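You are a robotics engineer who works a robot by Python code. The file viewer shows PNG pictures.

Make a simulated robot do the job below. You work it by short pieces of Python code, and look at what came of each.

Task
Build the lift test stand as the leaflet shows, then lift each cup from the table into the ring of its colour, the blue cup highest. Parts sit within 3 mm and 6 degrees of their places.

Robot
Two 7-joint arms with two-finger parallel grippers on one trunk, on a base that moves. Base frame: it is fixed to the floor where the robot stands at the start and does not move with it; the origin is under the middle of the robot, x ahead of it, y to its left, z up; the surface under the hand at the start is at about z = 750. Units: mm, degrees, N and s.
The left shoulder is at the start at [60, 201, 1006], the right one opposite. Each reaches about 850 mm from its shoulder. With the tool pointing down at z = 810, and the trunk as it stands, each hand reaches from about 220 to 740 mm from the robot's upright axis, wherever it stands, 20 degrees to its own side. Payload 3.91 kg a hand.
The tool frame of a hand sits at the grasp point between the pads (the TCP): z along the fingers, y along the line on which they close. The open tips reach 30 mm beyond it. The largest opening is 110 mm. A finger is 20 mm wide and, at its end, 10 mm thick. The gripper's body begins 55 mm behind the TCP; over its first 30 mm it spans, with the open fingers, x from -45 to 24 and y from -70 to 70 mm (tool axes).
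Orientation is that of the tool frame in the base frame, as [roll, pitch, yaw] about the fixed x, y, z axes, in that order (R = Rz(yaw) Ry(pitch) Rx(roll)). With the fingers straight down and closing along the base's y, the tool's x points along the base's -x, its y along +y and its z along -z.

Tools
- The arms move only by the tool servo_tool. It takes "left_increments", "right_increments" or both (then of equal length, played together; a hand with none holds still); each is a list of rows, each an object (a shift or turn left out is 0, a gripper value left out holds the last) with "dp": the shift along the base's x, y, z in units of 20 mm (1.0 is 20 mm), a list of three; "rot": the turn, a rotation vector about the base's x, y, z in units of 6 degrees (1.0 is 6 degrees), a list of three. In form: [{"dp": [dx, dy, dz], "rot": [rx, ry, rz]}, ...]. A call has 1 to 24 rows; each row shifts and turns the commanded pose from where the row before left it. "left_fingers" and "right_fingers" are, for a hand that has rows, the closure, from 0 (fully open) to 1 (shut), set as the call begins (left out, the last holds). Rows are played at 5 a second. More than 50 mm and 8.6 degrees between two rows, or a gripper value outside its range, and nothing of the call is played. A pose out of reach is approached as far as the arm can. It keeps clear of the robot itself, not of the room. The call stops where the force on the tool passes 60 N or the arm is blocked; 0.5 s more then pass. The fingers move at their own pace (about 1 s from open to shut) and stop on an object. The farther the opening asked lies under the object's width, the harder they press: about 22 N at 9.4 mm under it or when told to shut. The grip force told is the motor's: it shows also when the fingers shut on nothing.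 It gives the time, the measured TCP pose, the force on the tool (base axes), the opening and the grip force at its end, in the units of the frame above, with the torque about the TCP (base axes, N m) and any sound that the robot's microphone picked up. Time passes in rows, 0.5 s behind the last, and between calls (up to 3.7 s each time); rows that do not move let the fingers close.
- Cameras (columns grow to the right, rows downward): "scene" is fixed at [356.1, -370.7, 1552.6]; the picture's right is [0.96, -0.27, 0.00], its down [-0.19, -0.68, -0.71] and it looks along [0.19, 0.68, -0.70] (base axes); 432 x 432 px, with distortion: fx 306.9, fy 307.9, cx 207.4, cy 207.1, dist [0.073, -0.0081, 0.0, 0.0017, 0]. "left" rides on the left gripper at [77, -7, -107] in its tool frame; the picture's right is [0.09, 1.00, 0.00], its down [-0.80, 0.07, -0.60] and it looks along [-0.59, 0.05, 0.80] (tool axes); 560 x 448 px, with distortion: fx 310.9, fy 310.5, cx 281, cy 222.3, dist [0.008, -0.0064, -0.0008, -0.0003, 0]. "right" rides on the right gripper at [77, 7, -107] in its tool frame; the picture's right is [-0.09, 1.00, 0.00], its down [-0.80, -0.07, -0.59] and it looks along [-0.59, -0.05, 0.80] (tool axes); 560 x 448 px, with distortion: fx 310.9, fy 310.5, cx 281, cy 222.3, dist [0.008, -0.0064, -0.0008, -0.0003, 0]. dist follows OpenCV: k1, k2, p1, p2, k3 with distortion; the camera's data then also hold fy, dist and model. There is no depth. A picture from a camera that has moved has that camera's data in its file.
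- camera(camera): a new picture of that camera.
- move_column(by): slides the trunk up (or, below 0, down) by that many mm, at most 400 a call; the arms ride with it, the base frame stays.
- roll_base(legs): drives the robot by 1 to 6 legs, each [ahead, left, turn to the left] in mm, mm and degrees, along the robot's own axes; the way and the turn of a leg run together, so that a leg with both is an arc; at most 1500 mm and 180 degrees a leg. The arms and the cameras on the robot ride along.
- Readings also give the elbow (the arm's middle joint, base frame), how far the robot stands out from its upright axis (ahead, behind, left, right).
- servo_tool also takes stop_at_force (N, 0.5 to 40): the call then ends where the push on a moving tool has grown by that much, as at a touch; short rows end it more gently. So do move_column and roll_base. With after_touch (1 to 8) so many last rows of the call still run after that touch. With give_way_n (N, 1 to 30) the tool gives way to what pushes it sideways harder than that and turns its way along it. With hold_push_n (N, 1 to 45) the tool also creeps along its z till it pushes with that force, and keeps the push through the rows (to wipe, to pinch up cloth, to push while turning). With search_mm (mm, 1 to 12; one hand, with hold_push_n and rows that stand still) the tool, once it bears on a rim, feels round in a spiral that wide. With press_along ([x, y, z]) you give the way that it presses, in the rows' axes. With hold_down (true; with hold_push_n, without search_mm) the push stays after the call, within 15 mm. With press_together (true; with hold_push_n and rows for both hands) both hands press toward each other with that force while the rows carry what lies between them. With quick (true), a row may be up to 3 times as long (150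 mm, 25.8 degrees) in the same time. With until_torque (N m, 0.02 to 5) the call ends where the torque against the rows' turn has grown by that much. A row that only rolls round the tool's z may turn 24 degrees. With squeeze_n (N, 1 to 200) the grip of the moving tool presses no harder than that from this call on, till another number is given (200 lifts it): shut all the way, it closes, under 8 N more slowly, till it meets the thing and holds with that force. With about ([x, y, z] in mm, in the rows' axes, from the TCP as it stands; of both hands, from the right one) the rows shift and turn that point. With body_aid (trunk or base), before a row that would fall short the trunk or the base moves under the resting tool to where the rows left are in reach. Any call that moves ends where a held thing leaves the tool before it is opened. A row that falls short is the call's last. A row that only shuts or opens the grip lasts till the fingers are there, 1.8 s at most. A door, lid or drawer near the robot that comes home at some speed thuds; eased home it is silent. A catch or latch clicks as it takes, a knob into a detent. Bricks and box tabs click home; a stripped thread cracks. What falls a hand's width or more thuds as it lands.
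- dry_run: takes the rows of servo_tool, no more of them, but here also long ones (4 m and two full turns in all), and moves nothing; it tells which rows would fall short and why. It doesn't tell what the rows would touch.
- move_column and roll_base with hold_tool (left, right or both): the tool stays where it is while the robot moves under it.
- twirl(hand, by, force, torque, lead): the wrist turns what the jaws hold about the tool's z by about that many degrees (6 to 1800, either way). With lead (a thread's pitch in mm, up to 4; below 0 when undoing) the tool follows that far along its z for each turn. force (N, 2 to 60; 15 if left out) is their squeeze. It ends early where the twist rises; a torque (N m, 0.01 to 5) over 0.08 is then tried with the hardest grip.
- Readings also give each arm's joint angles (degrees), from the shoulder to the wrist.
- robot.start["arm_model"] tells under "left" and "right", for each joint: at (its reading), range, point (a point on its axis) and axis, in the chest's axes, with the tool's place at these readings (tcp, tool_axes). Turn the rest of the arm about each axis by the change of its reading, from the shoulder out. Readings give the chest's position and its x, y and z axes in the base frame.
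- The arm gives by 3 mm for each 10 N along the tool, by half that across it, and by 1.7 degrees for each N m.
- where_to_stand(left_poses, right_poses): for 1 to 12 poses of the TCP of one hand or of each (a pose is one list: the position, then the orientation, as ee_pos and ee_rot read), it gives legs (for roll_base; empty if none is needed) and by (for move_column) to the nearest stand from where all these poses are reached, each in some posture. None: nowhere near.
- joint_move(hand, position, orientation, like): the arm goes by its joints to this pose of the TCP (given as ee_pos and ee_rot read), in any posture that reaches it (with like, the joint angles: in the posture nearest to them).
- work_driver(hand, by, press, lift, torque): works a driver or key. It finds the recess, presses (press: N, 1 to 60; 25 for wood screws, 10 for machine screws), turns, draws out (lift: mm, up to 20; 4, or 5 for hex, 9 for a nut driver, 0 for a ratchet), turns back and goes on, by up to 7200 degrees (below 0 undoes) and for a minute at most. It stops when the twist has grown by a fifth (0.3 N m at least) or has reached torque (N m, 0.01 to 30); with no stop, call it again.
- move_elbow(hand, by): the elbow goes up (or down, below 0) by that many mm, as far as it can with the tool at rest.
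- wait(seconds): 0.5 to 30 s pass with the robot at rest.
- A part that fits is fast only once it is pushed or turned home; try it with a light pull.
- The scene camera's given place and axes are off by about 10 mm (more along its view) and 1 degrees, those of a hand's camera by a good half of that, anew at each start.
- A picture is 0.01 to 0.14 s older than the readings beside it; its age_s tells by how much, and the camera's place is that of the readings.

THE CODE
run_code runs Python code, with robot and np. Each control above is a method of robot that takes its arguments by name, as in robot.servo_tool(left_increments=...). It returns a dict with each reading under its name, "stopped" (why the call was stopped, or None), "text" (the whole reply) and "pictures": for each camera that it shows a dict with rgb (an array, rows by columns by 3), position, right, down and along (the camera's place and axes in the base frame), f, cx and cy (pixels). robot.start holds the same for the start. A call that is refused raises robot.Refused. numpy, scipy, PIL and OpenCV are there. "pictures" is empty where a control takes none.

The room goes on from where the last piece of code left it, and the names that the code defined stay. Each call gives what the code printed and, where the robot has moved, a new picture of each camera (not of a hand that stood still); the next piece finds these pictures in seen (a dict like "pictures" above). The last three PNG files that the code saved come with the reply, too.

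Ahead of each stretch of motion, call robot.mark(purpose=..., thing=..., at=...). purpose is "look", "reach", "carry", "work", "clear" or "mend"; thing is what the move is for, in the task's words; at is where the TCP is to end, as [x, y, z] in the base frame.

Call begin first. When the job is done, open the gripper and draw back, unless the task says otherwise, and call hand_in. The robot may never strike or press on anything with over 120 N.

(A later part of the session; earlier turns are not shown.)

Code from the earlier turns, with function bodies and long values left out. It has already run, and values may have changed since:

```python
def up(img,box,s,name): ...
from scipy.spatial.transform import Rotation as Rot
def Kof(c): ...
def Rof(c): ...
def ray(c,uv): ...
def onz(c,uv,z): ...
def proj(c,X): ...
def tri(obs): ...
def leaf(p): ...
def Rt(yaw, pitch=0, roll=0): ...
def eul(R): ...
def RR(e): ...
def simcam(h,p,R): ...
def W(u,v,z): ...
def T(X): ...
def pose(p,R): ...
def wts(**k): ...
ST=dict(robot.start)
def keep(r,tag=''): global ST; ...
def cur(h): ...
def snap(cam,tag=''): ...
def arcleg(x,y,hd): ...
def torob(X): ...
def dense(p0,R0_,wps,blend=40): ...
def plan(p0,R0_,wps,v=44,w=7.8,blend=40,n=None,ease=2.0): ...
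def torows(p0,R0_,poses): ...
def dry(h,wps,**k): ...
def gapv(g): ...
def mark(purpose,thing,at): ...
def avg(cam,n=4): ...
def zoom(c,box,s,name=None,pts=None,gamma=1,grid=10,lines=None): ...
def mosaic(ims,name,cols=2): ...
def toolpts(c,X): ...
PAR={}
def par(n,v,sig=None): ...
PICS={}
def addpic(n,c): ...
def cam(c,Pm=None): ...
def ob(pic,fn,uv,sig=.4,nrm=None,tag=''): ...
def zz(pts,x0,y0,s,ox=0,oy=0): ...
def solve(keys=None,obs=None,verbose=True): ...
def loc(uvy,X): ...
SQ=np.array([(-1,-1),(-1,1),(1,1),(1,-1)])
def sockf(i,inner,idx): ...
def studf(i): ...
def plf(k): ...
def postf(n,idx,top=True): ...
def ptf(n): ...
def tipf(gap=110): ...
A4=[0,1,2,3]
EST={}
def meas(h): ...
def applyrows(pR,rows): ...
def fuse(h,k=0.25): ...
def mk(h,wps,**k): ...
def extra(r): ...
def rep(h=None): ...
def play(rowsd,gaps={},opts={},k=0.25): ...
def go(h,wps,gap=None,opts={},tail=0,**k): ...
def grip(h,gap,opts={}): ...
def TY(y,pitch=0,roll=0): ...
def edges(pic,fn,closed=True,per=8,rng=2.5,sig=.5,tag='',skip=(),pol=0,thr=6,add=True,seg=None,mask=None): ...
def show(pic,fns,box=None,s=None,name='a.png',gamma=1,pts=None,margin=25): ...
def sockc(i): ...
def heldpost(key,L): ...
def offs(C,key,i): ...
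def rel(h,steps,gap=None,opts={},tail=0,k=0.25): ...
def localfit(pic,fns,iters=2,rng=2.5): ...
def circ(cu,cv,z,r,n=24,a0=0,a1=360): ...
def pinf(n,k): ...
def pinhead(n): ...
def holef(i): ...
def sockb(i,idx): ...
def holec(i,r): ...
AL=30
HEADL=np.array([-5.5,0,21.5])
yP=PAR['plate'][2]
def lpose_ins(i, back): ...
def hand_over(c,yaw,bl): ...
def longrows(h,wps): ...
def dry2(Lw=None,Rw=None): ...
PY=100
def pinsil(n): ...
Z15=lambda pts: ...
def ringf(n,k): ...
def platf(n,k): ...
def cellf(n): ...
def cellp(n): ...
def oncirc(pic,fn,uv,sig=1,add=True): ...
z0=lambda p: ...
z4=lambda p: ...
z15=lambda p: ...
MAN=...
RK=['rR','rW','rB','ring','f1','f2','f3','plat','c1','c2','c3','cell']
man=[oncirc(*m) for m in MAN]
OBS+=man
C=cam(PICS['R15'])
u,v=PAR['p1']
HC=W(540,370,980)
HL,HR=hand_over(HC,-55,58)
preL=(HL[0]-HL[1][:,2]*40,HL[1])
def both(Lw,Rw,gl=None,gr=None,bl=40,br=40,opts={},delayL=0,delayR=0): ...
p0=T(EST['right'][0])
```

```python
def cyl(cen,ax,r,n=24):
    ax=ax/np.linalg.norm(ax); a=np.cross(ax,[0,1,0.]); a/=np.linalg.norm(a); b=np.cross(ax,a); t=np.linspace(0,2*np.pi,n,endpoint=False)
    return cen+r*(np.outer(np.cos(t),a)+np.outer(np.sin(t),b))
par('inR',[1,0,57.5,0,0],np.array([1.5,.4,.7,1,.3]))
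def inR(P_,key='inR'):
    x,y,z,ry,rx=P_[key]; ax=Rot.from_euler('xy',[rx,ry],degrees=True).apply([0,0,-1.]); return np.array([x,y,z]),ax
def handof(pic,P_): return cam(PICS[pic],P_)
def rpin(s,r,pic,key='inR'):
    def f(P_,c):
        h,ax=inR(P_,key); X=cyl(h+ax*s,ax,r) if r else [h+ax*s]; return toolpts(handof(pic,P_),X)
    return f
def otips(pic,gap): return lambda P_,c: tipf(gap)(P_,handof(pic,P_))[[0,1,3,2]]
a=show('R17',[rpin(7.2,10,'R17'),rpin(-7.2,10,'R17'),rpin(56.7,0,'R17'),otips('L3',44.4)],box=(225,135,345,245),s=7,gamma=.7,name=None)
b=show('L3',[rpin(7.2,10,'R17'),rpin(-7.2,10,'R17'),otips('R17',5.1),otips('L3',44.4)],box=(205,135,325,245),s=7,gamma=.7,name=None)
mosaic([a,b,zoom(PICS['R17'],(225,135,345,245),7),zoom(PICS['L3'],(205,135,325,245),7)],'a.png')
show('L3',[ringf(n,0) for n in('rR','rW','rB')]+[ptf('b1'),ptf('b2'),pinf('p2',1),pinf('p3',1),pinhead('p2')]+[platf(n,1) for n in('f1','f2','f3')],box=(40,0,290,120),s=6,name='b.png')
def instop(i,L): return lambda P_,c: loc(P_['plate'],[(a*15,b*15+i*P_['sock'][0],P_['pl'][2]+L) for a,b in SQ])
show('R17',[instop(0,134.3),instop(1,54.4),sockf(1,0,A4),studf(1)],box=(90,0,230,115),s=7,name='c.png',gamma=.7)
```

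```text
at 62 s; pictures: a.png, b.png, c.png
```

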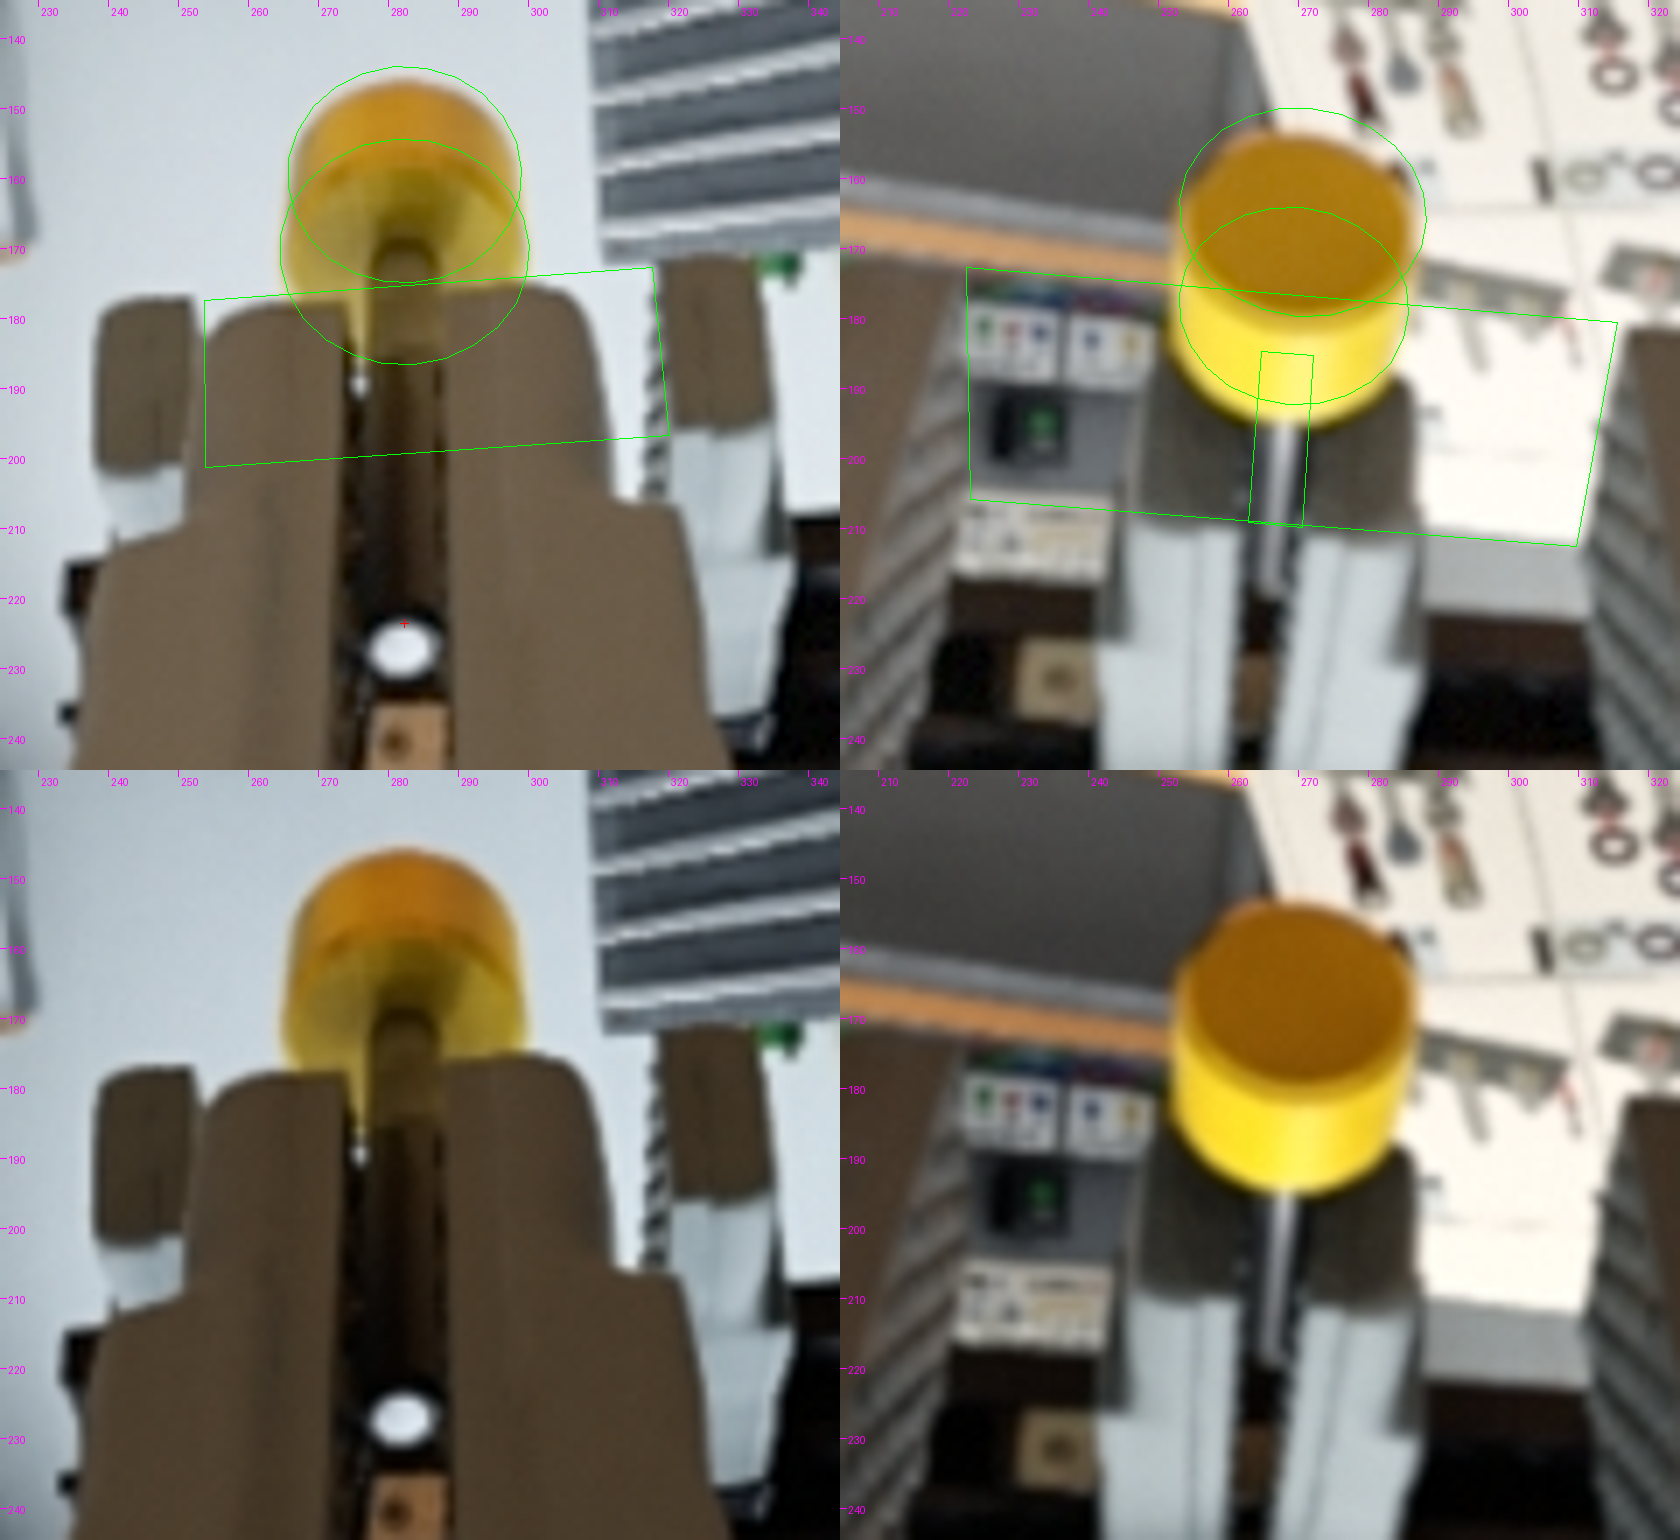

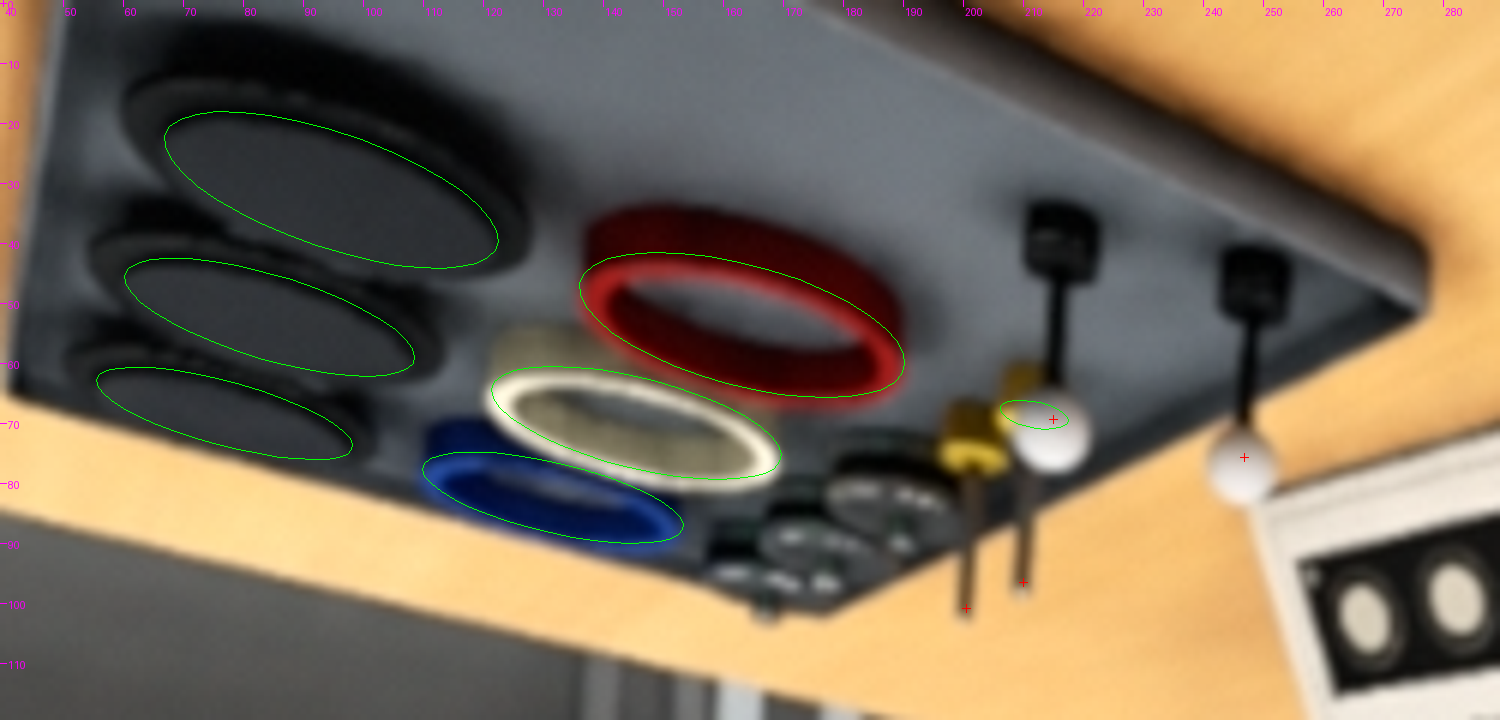

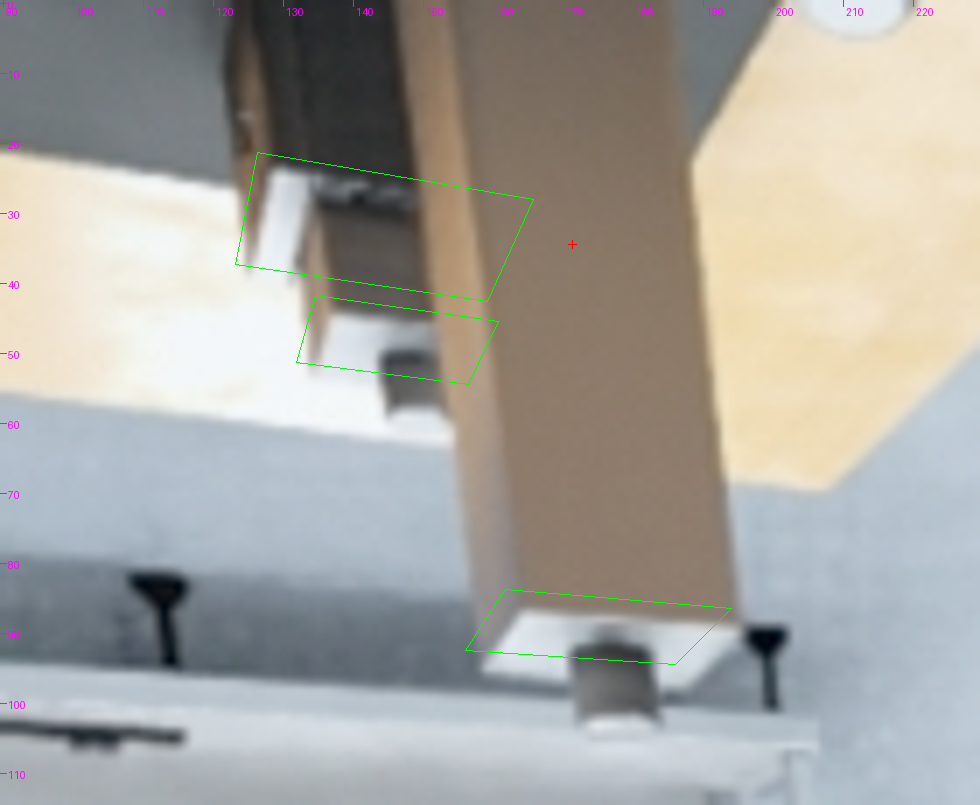

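```python
par('tT',[0,0],1.2);par('tM',[0,0],.9);par('tS',[0,0],.5)
POSTI={'M':-1,'T':0,'S':1}
def seated(n,idx=A4,hw=14.8):
    def f(P_,c):
        L=P_['post'][1+'TMS'.index(n)]-P_['trayz'][0]; t=P_['t'+n]
        return loc(P_['plate'],[(SQ[k,0]*hw+t[0],SQ[k,1]*hw+t[1]+POSTI[n]*P_['sock'][0],P_['pl'][2]+L) for k in idx])
    return f
ob('R17',seated('T',[3,0,2]),zz([(517,610),(741,626),(481,670)],90,0,7),.6,tag='T');ob('R17',seated('S',[3,2]),zz([(330,314),(313,376)],90,0,7),.6,tag='S');ob('R17',sockf(1,0,[3]),zz([(271,167)],90,0,7),.6)
zl=lambda p:zz(p,40,0,6)
ob('L3',ptf('b1'),zl([(1052,431)]));ob('L3',ptf('b2'),zl([(1241,467)]));ob('L3',pinf('p2',1),zl([(1021,590)]),.7);ob('L3',pinf('p3',1),zl([(964,615)]),.7)
ob('R14',seated('S',[0,1]),zz([(131,588),(668,545)],230,105,8),.8,tag='S')
ob('R17',otips('L3',44.4),zz([(657,255),(672,430),(186,467),(196,297)],225,135,7),.8,tag='ltips')
ob('R17',rpin(56.7,0,'R17'),zz([(403,649)],225,135,7),tag='pintip')
ob('L3',rpin(-7.2,0,'R17'),zz([(1299,224)],205,135,7,840),.8,tag='pinend')
solve(['inR','n_R17','n_L3','tT','tS'],[o for o in OBS if o['pic'] in('R17','L3')],verbose=2)
edges('R17',rpin(-7.2,10,'R17'),per=1,rng=2,tag='pin',mask=lambda q:q[1]<160)
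edges('L3',rpin(7.2,10,'R17'),per=1,rng=2,tag='pin',mask=lambda q:q[1]>182)
edges('L3',rpin(-7.2,10,'R17'),per=1,rng=2,tag='pin',mask=lambda q:q[1]<166)
for n in('rR','rW'): edges('L3',ringf(n,0),per=1,rng=2,tag='ring',thr=8)
solve(verbose=2)
```

```text
inR [ 0.08 -0.11 57.3   0.88 -0.11] +- [0.65 0.24 0.68 0.52 0.24]
n_R17 [ 0.76 -0.37 -0.41 -0.14 -0.13 -0.1 ] +- [0.68 0.6  0.39 0.08 0.1  0.08]
n_L3 [ 0.62  0.45 -0.95  0.07  0.13 -0.01] +- [0.72 0.62 0.45 0.08 0.08 0.06]
tT [-0.85  2.17] +- [0.52 1.23]
tS [-0.4   0.03] +- [0.44 0.48]
rms []
he_left [ 5.64 -2.06 -0.28  0.32  0.32 -0.23] +- [0.31 0.46 0.64 0.1  0.09 0.06]
he_right [-0.75 -2.22 -2.97  0.33 -0.16 -0.28] +- [0.19 0.47 0.58 0.07 0.06 0.05]
he_scene [ 0. -0. -0.  0. -0. -0.] +- [10. 10. 20.  1.  1.  1.]
plate [547.58 542.08   1.41] +- [0.32 0.3  0.06]
sock [115.1   22.01  15.2  796.62] +- [0.17 0.04 0.06 0.75]
stud [-48.13 170.04 769.35] +- [0.22 0.28 0.89]
pl [ 64.52 184.56 760.98] +- [0.32 0.39 0.82]
tip [ 9.4  26.77] +- [0.09 0.76]
trayz [754.73] +- [0.94]
pT [483.17  65.82  -1.42] +- [0.34 0.36 0.3 ]
pM [537.9   64.41  -1.4 ] +- [0.37 0.34 0.38]
pS [592.75  63.21  -1.53] +- [0.42 0.35 0.31]
post [ 14.68 889.44 849.08 809.54] +- [0.05 0.79 0.81 0.83]
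b1 [644.25  62.03 807.36] +- [0.53 0.4  0.84]
b2 [689.38  80.86 807.56] +- [0.53 0.42 0.84]
n_R0 [-0.49  0.39 -0.06 -0.   -0.02  0.06] +- [0.54 0.58 0.34 0.06 0.06 0.06]
n_R1 [ 0.3  -0.24  0.08  0.03  0.02 -0.04] +- [0.37 0.48 0.28 0.06 0.05 0.05]
n_R2 [-0.36 -0.56  0.06  0.    0.03  0.01] +- [0.46 0.46 0.3  0.06 0.07 0.05]
n_L0 [ 0.58  0.37  0.12 -0.   -0.09  0.03] +- [0.57 0.57 0.35 0.06 0.08 0.07]
n_L1 [-0.21 -0.14 -0.07 -0.02  0.03 -0.01] +- [0.63 0.62 0.38 0.07 0.07 0.07]
n_R4 [-1.08  0.51  0.29  0.   -0.01  0.05] +- [0.38 0.41 0.33 0.06 0.05 0.05]
n_R5 [-0.17  0.49 -0.04  0.02  0.04 -0.02] +- [0.44 0.45 0.34 0.07 0.06 0.06]
n_R6 [ 0.23 -0.81 -0.38 -0.04  0.01 -0.03] +- [0.4  0.46 0.25 0.07 0.07 0.05]
n_R7 [-0.19  0.45  0.18  0.01 -0.03  0.01] +- [0.47 0.45 0.35 0.07 0.07 0.08]
n_R8 [-0.25 -0.47 -0.12 -0.04  0.01  0.03] +- [0.37 0.39 0.3  0.08 0.08 0.06]
n_R9 [ 0.09  0.34 -0.05 -0.01 -0.01  0.02] +- [0.36 0.38 0.3  0.07 0.08 0.06]
n_R10 [ 0.12  0.71  0.5   0.04 -0.02 -0.  ] +- [0.34 0.37 0.3  0.08 0.08 0.06]
n_R11 [ 0.2  -0.04 -0.16  0.01  0.03  0.01] +- [0.41 0.39 0.34 0.07 0.07 0.07]
n_R12 [-0.46  0.35  0.06  0.02  0.01 -0.02] +- [0.4  0.44 0.3  0.07 0.07 0.06]
n_R13 [ 0.17  0.14  1.19 -0.03 -0.06  0.03] +- [0.41 0.43 0.39 0.08 0.08 0.06]
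n_R14 [ 0.11 -0.4  -0.43 -0.02  0.04  0.02] +- [0.38 0.41 0.29 0.07 0.08 0.06]
p1 [681.03  11.17] +- [0.51 0.41]
p2 [679.96 -28.61] +- [0.52 0.44]
p3 [679.15 -68.67] +- [0.53 0.49]
pinz [770.09 819.63  10.05] +- [0.85 0.84 0.05]
holez [780.93] +- [0.82]
n_R15 [ 0.5  -1.44 -0.46  0.03  0.02 -0.02] +- [0.58 0.5  0.33 0.07 0.07 0.07]
rR [597.93 -38.93] +- [0.44 0.43]
rW [ 596.3  -138.92] +- [0.52 0.54]
rB [ 593.98 -238.69] +- [0.6  0.69]
ring [ 42.4   36.33 770.7 ] +- [0.09 0.08 0.82]
f1 [498.69 -36.6 ] +- [0.41 0.42]
f2 [ 496.3  -136.03] +- [0.48 0.56]
f3 [ 494.23 -236.01] +- [0.6  0.75]
plat [ 43.41 770.9   35.09 773.66] +- [0.32 1.14 0.09 0.85]
c1 [ 676.53 -122.9 ] +- [0.97 0.72]
c2 [ 675.63 -187.46] +- [1.04 0.83]
c3 [ 674.2  -252.31] +- [1.05 0.99]
cell [ 23.8  778.14 785.46] +- [0.43 1.23 1.05]
n_R16 [ 0. -0.  0. -0.  0.  0.] +- [0.8  0.8  0.4  0.08 0.08 0.08]
n_R17 [ 0.56 -0.4   0.01 -0.02 -0.02 -0.05] +- [0.66 0.61 0.33 0.07 0.07 0.07]
n_L3 [ 0.21  0.38 -0.3   0.07  0.04  0.02] +- [0.64 0.59 0.33 0.07 0.07 0.07]
inR [-0.19 -0.14 56.58  0.66 -0.07] +- [0.44 0.15 0.69 0.36 0.17]
tT [-0.13  0.39] +- [0.51 1.07]
tM [-0. -0.] +- [0.9 0.9]
tS [-0.18  0.04] +- [0.28 0.24]
rms [('R10', '', 1.5), ('R14', '', 0.9), ('R10', '', 0.8), ('R0', '', 1.8), ('R15', 'man', 1.7), ('R17', 'ltips', 1.3), ('L3', 'pin', 0.8)]
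at 62 s; pictures: none, as the robot has not moved
```

```python
def pin_world(pic,key='inR'):
    C=cam(PICS[pic]); h,ax=inR(PAR,key); return C['p']+C['R']@h, C['R']@ax
hw,aw=pin_world('R17'); CL=cam(PICS['L3'])
print('head in left',CL['R'].T@(hw-CL['p']),'axis',CL['R'].T@aw, 'left true-est',T(CL['p']-EST['left'][0]),T(np.degrees(Rot.from_matrix(CL['R']@EST['left'][1].T).as_rotvec())))
AXL=np.array([-np.cos(np.radians(AL)),0,np.sin(np.radians(AL))])
def align(Rnow,a_tool,a_world):
    a=Rnow@a_tool; v=np.cross(a,a_world); return Rot.from_rotvec(v/max(np.linalg.norm(v),1e-9)*np.arcsin(np.linalg.norm(v))).as_matrix()@Rnow
EST['left']=(CL['p'],CL['R'])
Rl=align(CL['R'],AXL,aw); tgt=hw-Rl@HEADL
print('turn',np.degrees(Rot.from_matrix(Rl@CL['R'].T).magnitude()),'move tool',CL['R'].T@(tgt-CL['p']))
mark('reach','pin',tgt)
go('left',[(tgt,Rl)],gap=34,v=20)
addpic('R18',snap('right'));addpic('L4',snap('left'))
g=ST['left_finger_gap']
a=show('R18',[rpin(7.2,10,'R18'),rpin(-7.2,10,'R18'),otips('L4',g)],box=(225,115,345,225),s=7,gamma=.7,name=None)
b=show('L4',[rpin(7.2,10,'R18'),rpin(-7.2,10,'R18'),otips('R18',5.1),otips('L4',g)],box=(205,155,325,265),s=7,gamma=.7,name=None)
mosaic([a,b],'a.png')
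```

```text
head in left [-6.51  0.22 59.83] axis [-0.87 -0.    0.49] left true-est [ 1.09 -1.8  -0.21] [0.04 0.13 0.17]
turn 0.587590930505884 move tool [-0.8   0.26 38.38]
t 63.5 left T [527.13 386.74 989.1 ] meas-est [-1.75  0.93  0.83] [0.1  0.01 0.09] F(uvz) [ 0.22 -0.83 -0.2 ] M [ 0.    0.04 -0.01] gap 34.3 grip 0.1 q [-5.5, 29.0, 24.0, 117.7, 65.1, 18.3, -115.2]
at 63 s; pictures: scene, left, a.png
```

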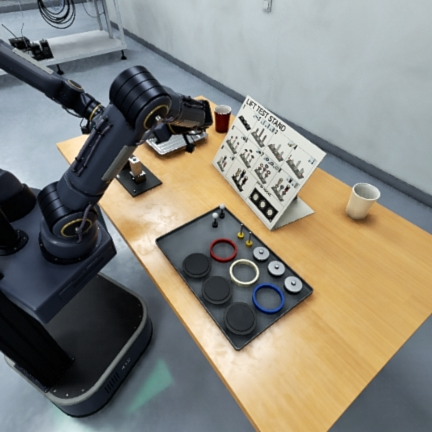

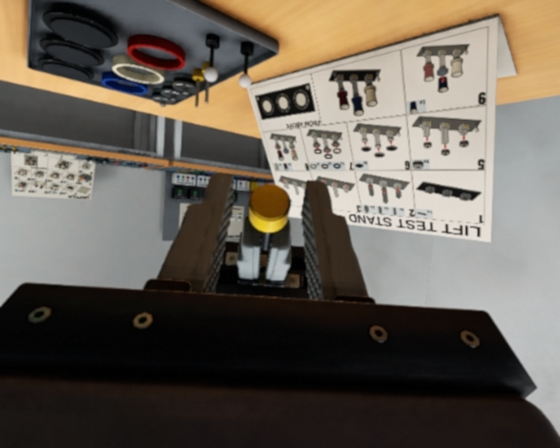

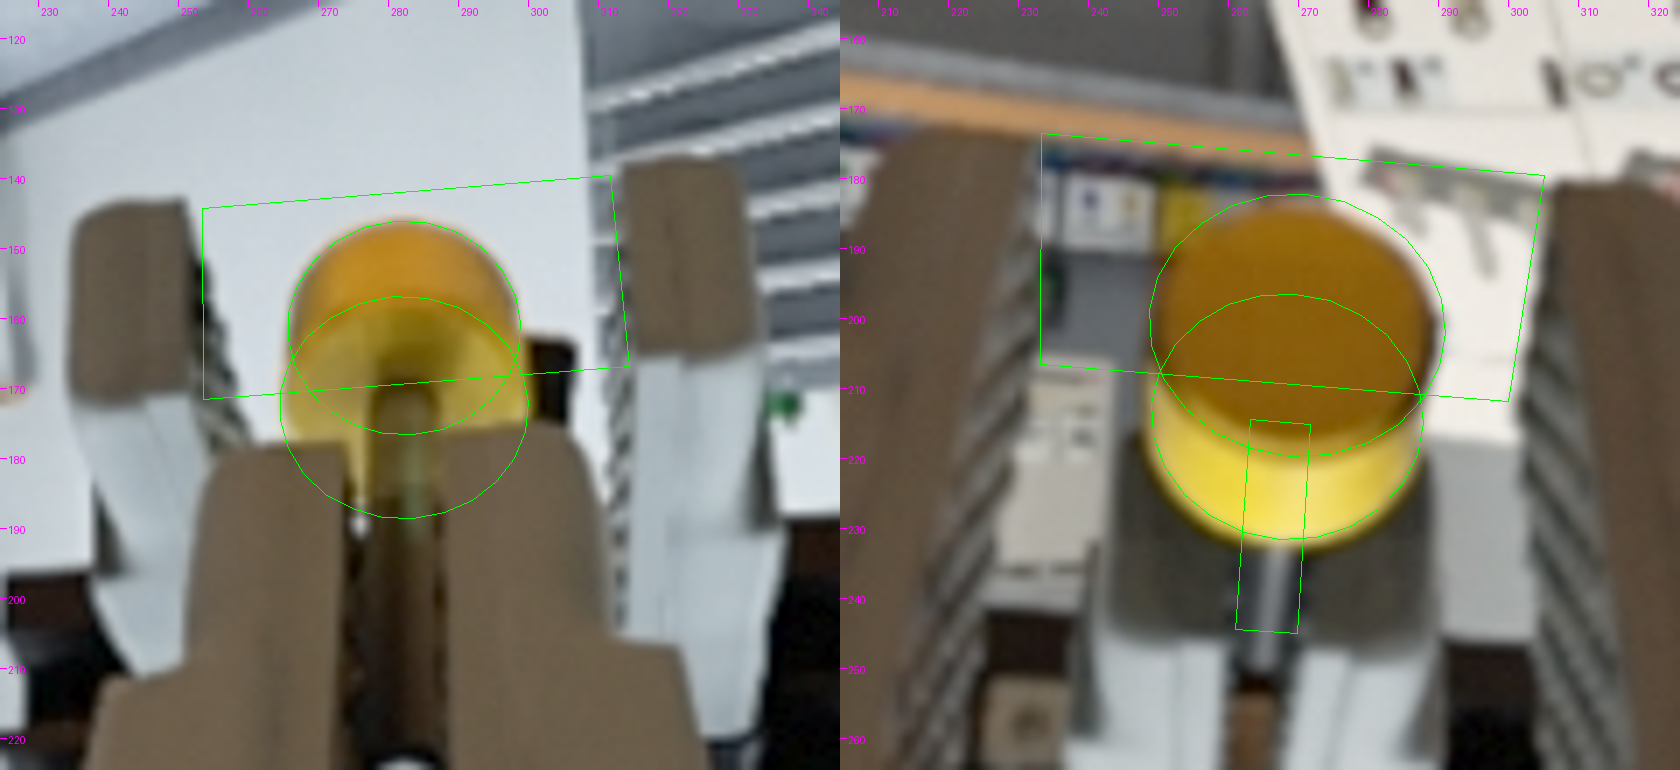

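```python
mark('reach','pin',EST['left'][0])
grip('left',0); rep('right')
addpic('R19',snap('right'));addpic('L5',snap('left'))
g=ST['left_finger_gap']
a=show('R19',[rpin(7.2,10,'R19'),rpin(-7.2,10,'R19'),otips('L5',g)],box=(225,115,345,225),s=7,gamma=.7,name=None)
b=show('L5',[rpin(7.2,10,'R19'),rpin(-7.2,10,'R19'),otips('R19',5.1),otips('L5',g)],box=(205,155,325,265),s=7,gamma=.7,name=None)
mosaic([a,b],'a.png')
hw,aw=pin_world('R19'); CL=cam(PICS['L5'])
print('head in left',CL['R'].T@(hw-CL['p']),'axis',CL['R'].T@aw)
```

```text
t 64.2 left T [528.69 386.9  989.3 ] meas-est [0.24 0.86 0.82] [-0.14 -0.21  0.25] F(uvz) [-0.46 -0.36  0.6 ] M [-0.05  0.01 -0.01] gap 18.3 grip 21.7 q [-4.4, 29.3, 25.0, 117.9, 66.2, 18.1, -116.8]
t 64.2 right T [ 569.01  327.83 1008.2 ] meas-est [ 0.08 -0.76  0.17] [0.03 0.05 0.14] F(uvz) [-0.43 -0.58 -1.5 ] M [-0.03 -0.04  0.05] gap 5.1 grip 21.6 q [25.7, 26.4, 17.5, 96.9, 30.6, 80.1, -120.6]
head in left [-4.33 -1.21 22.41] axis [-0.86 -0.    0.5 ]
at 64 s; pictures: scene, left, a.png
```

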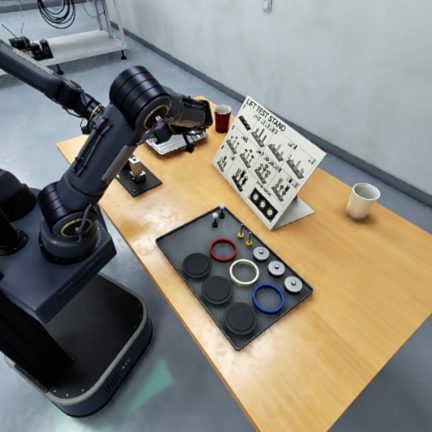

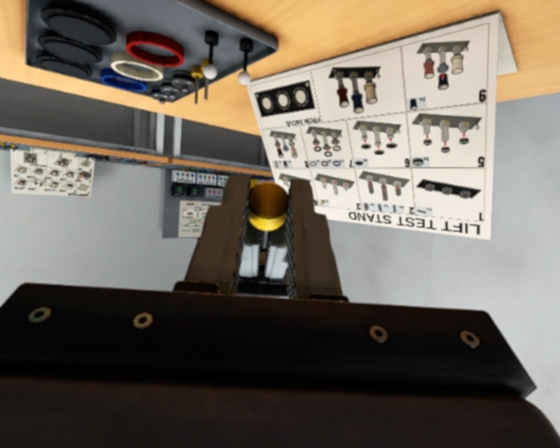

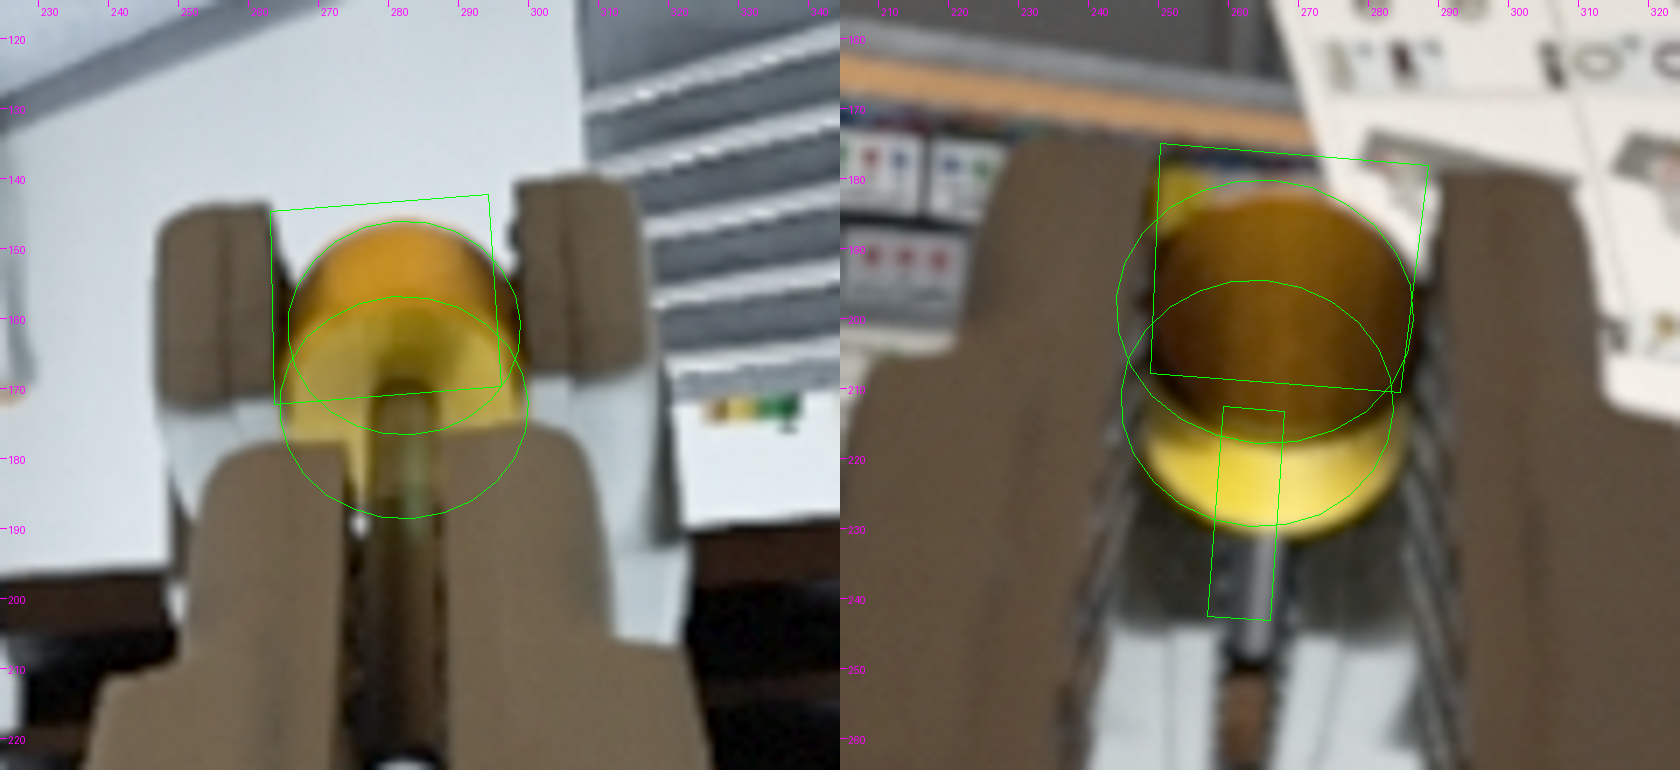

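```python
for h,n in(('left','L5'),('right','R19')):
    C=cam(PICS[n]); EST[h]=((C['p']+EST[h][0])/2,EST[h][1])
HEADL=np.array([-4.8,0,22.0])
def ins_path(i,back=60):
    p,R=lpose_ins(i,back); t=T(p); return [(W(t[0]+5,t[1]-(t[1]-390)*.25,965),TY(yP-12,AL+8)),(W(t[0],t[1],860),R),(p,R)]
pr,Rr=EST['right']; u,v=PAR['p2']
Rw=[(pr-Rr[:,2]*60,Rr),(W(u,v+20,915),TY(PY)),(W(u,v,875),TY(PY))]
Lw=ins_path(1)
print(len(mk('left',Lw,blend=[60,30])),len(mk('right',Rw,blend=[25,20])))
dry2(Lw,Rw)
mark('carry','pin',lpose_ins(1,0)[0])
both(Lw,Rw,gr=26,bl=[60,30],br=[25,20],delayL=6,delayR=3)
addpic('R20',snap('right'));addpic('L6',snap('left'))
par('inL',[-4.8,0,22,0,0],np.array([1,.4,1,1,1]))
def inL(P_,key='inL'):
    x,y,z,ry,rn=P_[key]; n=np.array([-.5,0,-.866]); ax=(Rot.from_rotvec(np.radians(ry)*np.array([0,1,0]))*Rot.from_rotvec(np.radians(rn)*n)).apply(AXL); return np.array([x,y,z]),ax
def lpin(s,r,key='inL'):
    def f(P_,c):
        h,ax=inL(P_,key); X=cyl(h+ax*s,ax,r) if r else [h+ax*s]; return toolpts(c,X)
    return f
def sockface(i): return lambda P_,c: np.vstack([sockf(i,0,[0,1])(P_,c),sockb(i,[1,0])(P_,c)])
mosaic([show('L6',[lpin(-7.2,10),lpin(7.2,10),lpin(56.7,2.6),holec(1,3.3),sockface(1)],box=(210,165,330,305),s=7,gamma=.6,name=None),zoom(PICS['L6'],(210,165,330,305),7,gamma=.6)],'a.png')
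```

```text
13 13
every row is in reach
t 68.8 left T [439.2 654.5 798.6] meas-est [-1.41 -0.1   1.02] [ 0.27 -0.29 -0.23] F(uvz) [ 0.72 -0.91 -0.4 ] M [ 0.01 -0.    0.01] gap 18.3 grip 22.2 q [7.3, 33.1, -1.5, 131.5, 10.8, -14.1, -45.6]
t 68.8 right T [679.74 -28.41 874.8 ] meas-est [-0.21  0.2  -0.2 ] [0.1  0.02 0.2 ] F(uvz) [0.04 0.09 0.1 ] M [0.03 0.01 0.03] gap 26.3 grip 0.1 q [36.8, 25.4, -5.2, 88.0, -15.7, 54.3, -111.4]
at 69 s; pictures: scene, right, left, a.png
```

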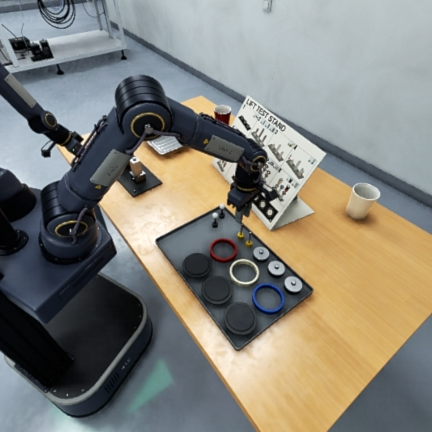

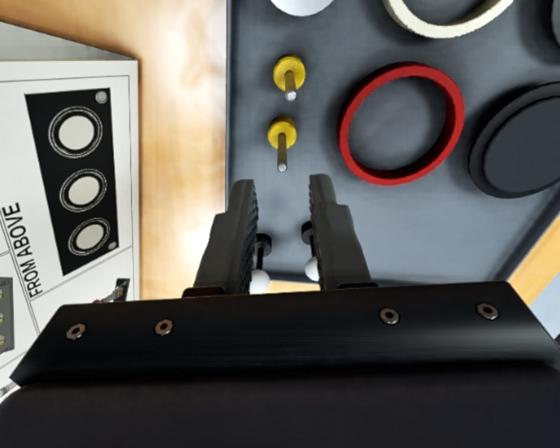

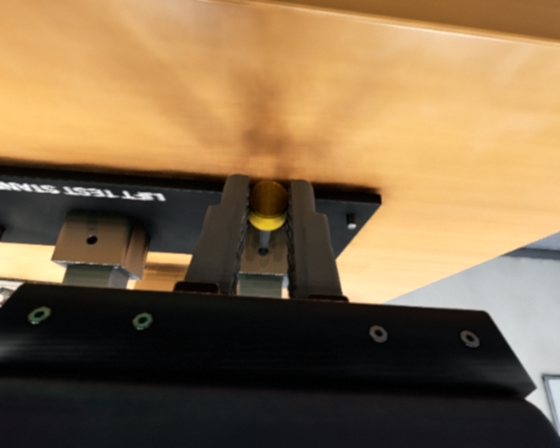

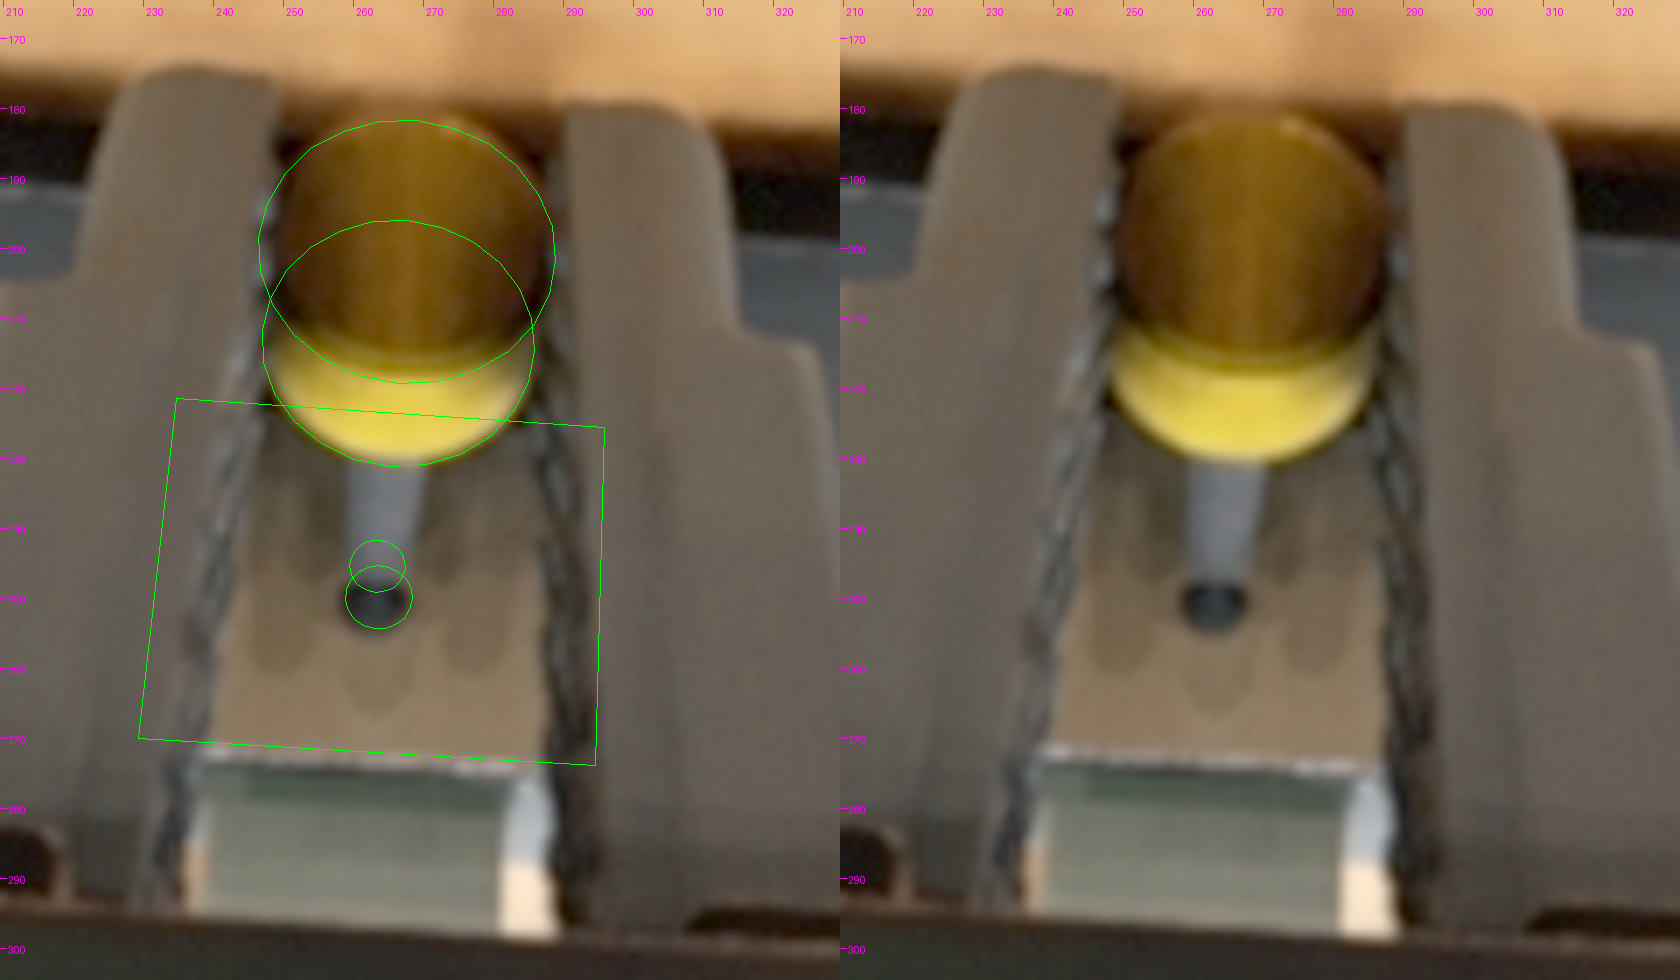

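```python
o=[]
def lob(pic,fn,uv,sig=.4,tag=''): return dict(pic=pic,fn=fn,uv=np.array(uv,float).reshape(-1,2),sig=sig,nrm=None,tag=tag)
def blob(c,uv,r=7,dark=True,mask=None):
    g=c['rgb'].astype(float).mean(2); x0,y0=int(round(uv[0])),int(round(uv[1])); w=g[y0-r:y0+r+1,x0-r:x0+r+1]; yy,xx=np.mgrid[y0-r:y0+r+1,x0-r:x0+r+1]
    m=(xx-uv[0])**2+(yy-uv[1])**2<=r*r; lo,hi=np.percentile(w[m],[8,85]); wt=np.clip(((hi-w) if dark else (w-lo))/(hi-lo)*2-.5,0,1)*m
    return np.array([(wt*xx).sum(),(wt*yy).sum()])/wt.sum()
q=blob(PICS['L6'],proj(cam(PICS['L6']),holef(0)(PAR,None))[0]); print(q,proj(cam(PICS['L6']),holef(0)(PAR,None)))
ob('L6',holef(1),[(263.0,250.4)],.4);ob('L6',holef(0),[q],.6)
edges('L6',sockface(1),seg=[(0,1)],rng=2,pol=0,tag='sock',mask=lambda q:242<q[0]<284)
solve(['n_L6'],[o for o in OBS if o['pic']=='L6'],verbose=2)
def pinoff(pic,i,key='inL'):
    C=cam(PICS[pic]); h,ax=inL(PAR,key); tip=C['p']+C['R']@(h+ax*56.7); a=C['R']@ax
    Rp=TY(yP)@np.diag([-1,1,-1.]); d=Rp.T@(holef(i)(PAR,None)[0]-tip); print('tip->hole (plate axes)',d,'axis deg (yaw,up)',np.degrees((Rp.T@a)[1:])); return d,Rp
PAR['inL']=np.array([-4.5,0,22.1,0,0.])
d,Rp=pinoff('L6',1)
mosaic([show('L6',[lpin(-7.2,10),lpin(7.2,10),lpin(55.7,2.8),holec(1,3.3),sockface(1)],box=(235,200,295,280),s=11,gamma=.6,name=None),show('L6',[holec(0,3.3),sockface(0)],box=(50,200,110,280),s=11,gamma=.6,name=None)],'a.png')
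print(T(cam(PICS['L6'])['p']-EST['left'][0]))
```

```text
[ 91.64 239.82] [[ 92.37 238.77]]
n_L6 [-0.33  0.21 -0.7  -0.05  0.06  0.02] +- [0.58 0.37 0.34 0.08 0.08 0.08]
rms [('L6', '', 0.6)]
tip->hole (plate axes) [12.41  0.07  0.31] axis deg (yaw,up) [-0.22  0.27]
[-1.62  0.15 -0.66]
at 69 s; pictures: a.png
```

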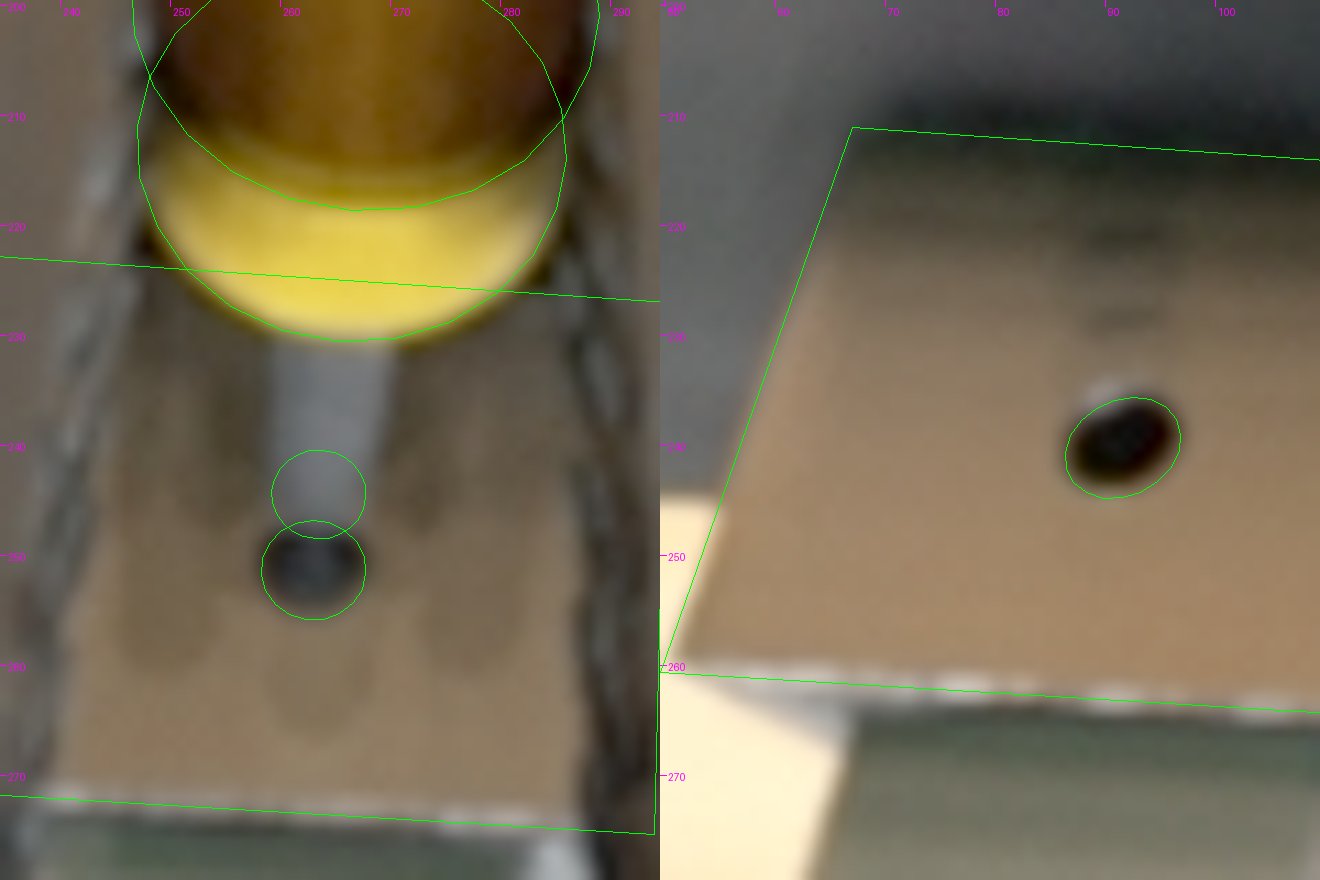

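```python
def relp(h,steps,gap=None,opts={},tail=0,k=0.25):
    Rp=TY(yP)@np.diag([-1,1,-1.])
    return play({h:[{'dp':(Rp@np.array(s,float)/20).tolist()} for s in steps]+[{'dp':[0,0,0]}]*tail},{h:gap},opts,k)
mark('work','pin',lpose_ins(1,0)[0])
relp('left',[(4.7,0,0.1),(4.7,0,0.1)])
addpic('L7',snap('left'))
def holefit(pic,i,others):
    c=PICS[pic]
    for j in others:
        q=blob(c,proj(cam(c),holef(j)(PAR,None))[0]); q=blob(c,q); ob(pic,holef(j),[q],.5)
    edges(pic,sockface(i),seg=[(0,1)],rng=3,pol=0,tag='sock',mask=lambda q:242<q[0]<284)
    solve(['n_'+pic],[o for o in OBS if o['pic']==pic],verbose=2)
holefit('L7',1,[0])
d,Rp=pinoff('L7',1)
mosaic([show('L7',[lpin(7.2,10),lpin(55.7,2.8),holec(1,3.2),sockface(1)],box=(235,210,295,280),s=12,gamma=.6,name=None),zoom(PICS['L7'],(235,210,295,280),12,gamma=.6)],'a.png')
```

```text
t 69.5 left T [449.48 655.11 797.6 ] meas-est [-0.18  0.31 -0.44] [ 0.2  -0.12 -0.28] F(uvz) [ 0.14  0.37 -0.7 ] M [0.01 0.03 0.01] gap 18.3 grip 21.6 q [5.7, 33.9, -2.3, 129.9, 11.9, -13.2, -45.6]
n_L7 [-0.57 -0.83 -1.02 -0.1   0.07 -0.01] +- [0.84 0.41 0.37 0.09 0.09 0.08]
rms []
tip->hole (plate axes) [3.06 0.64 1.86] axis deg (yaw,up) [-0.27  0.11]
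at 70 s; pictures: scene, left, a.png
```

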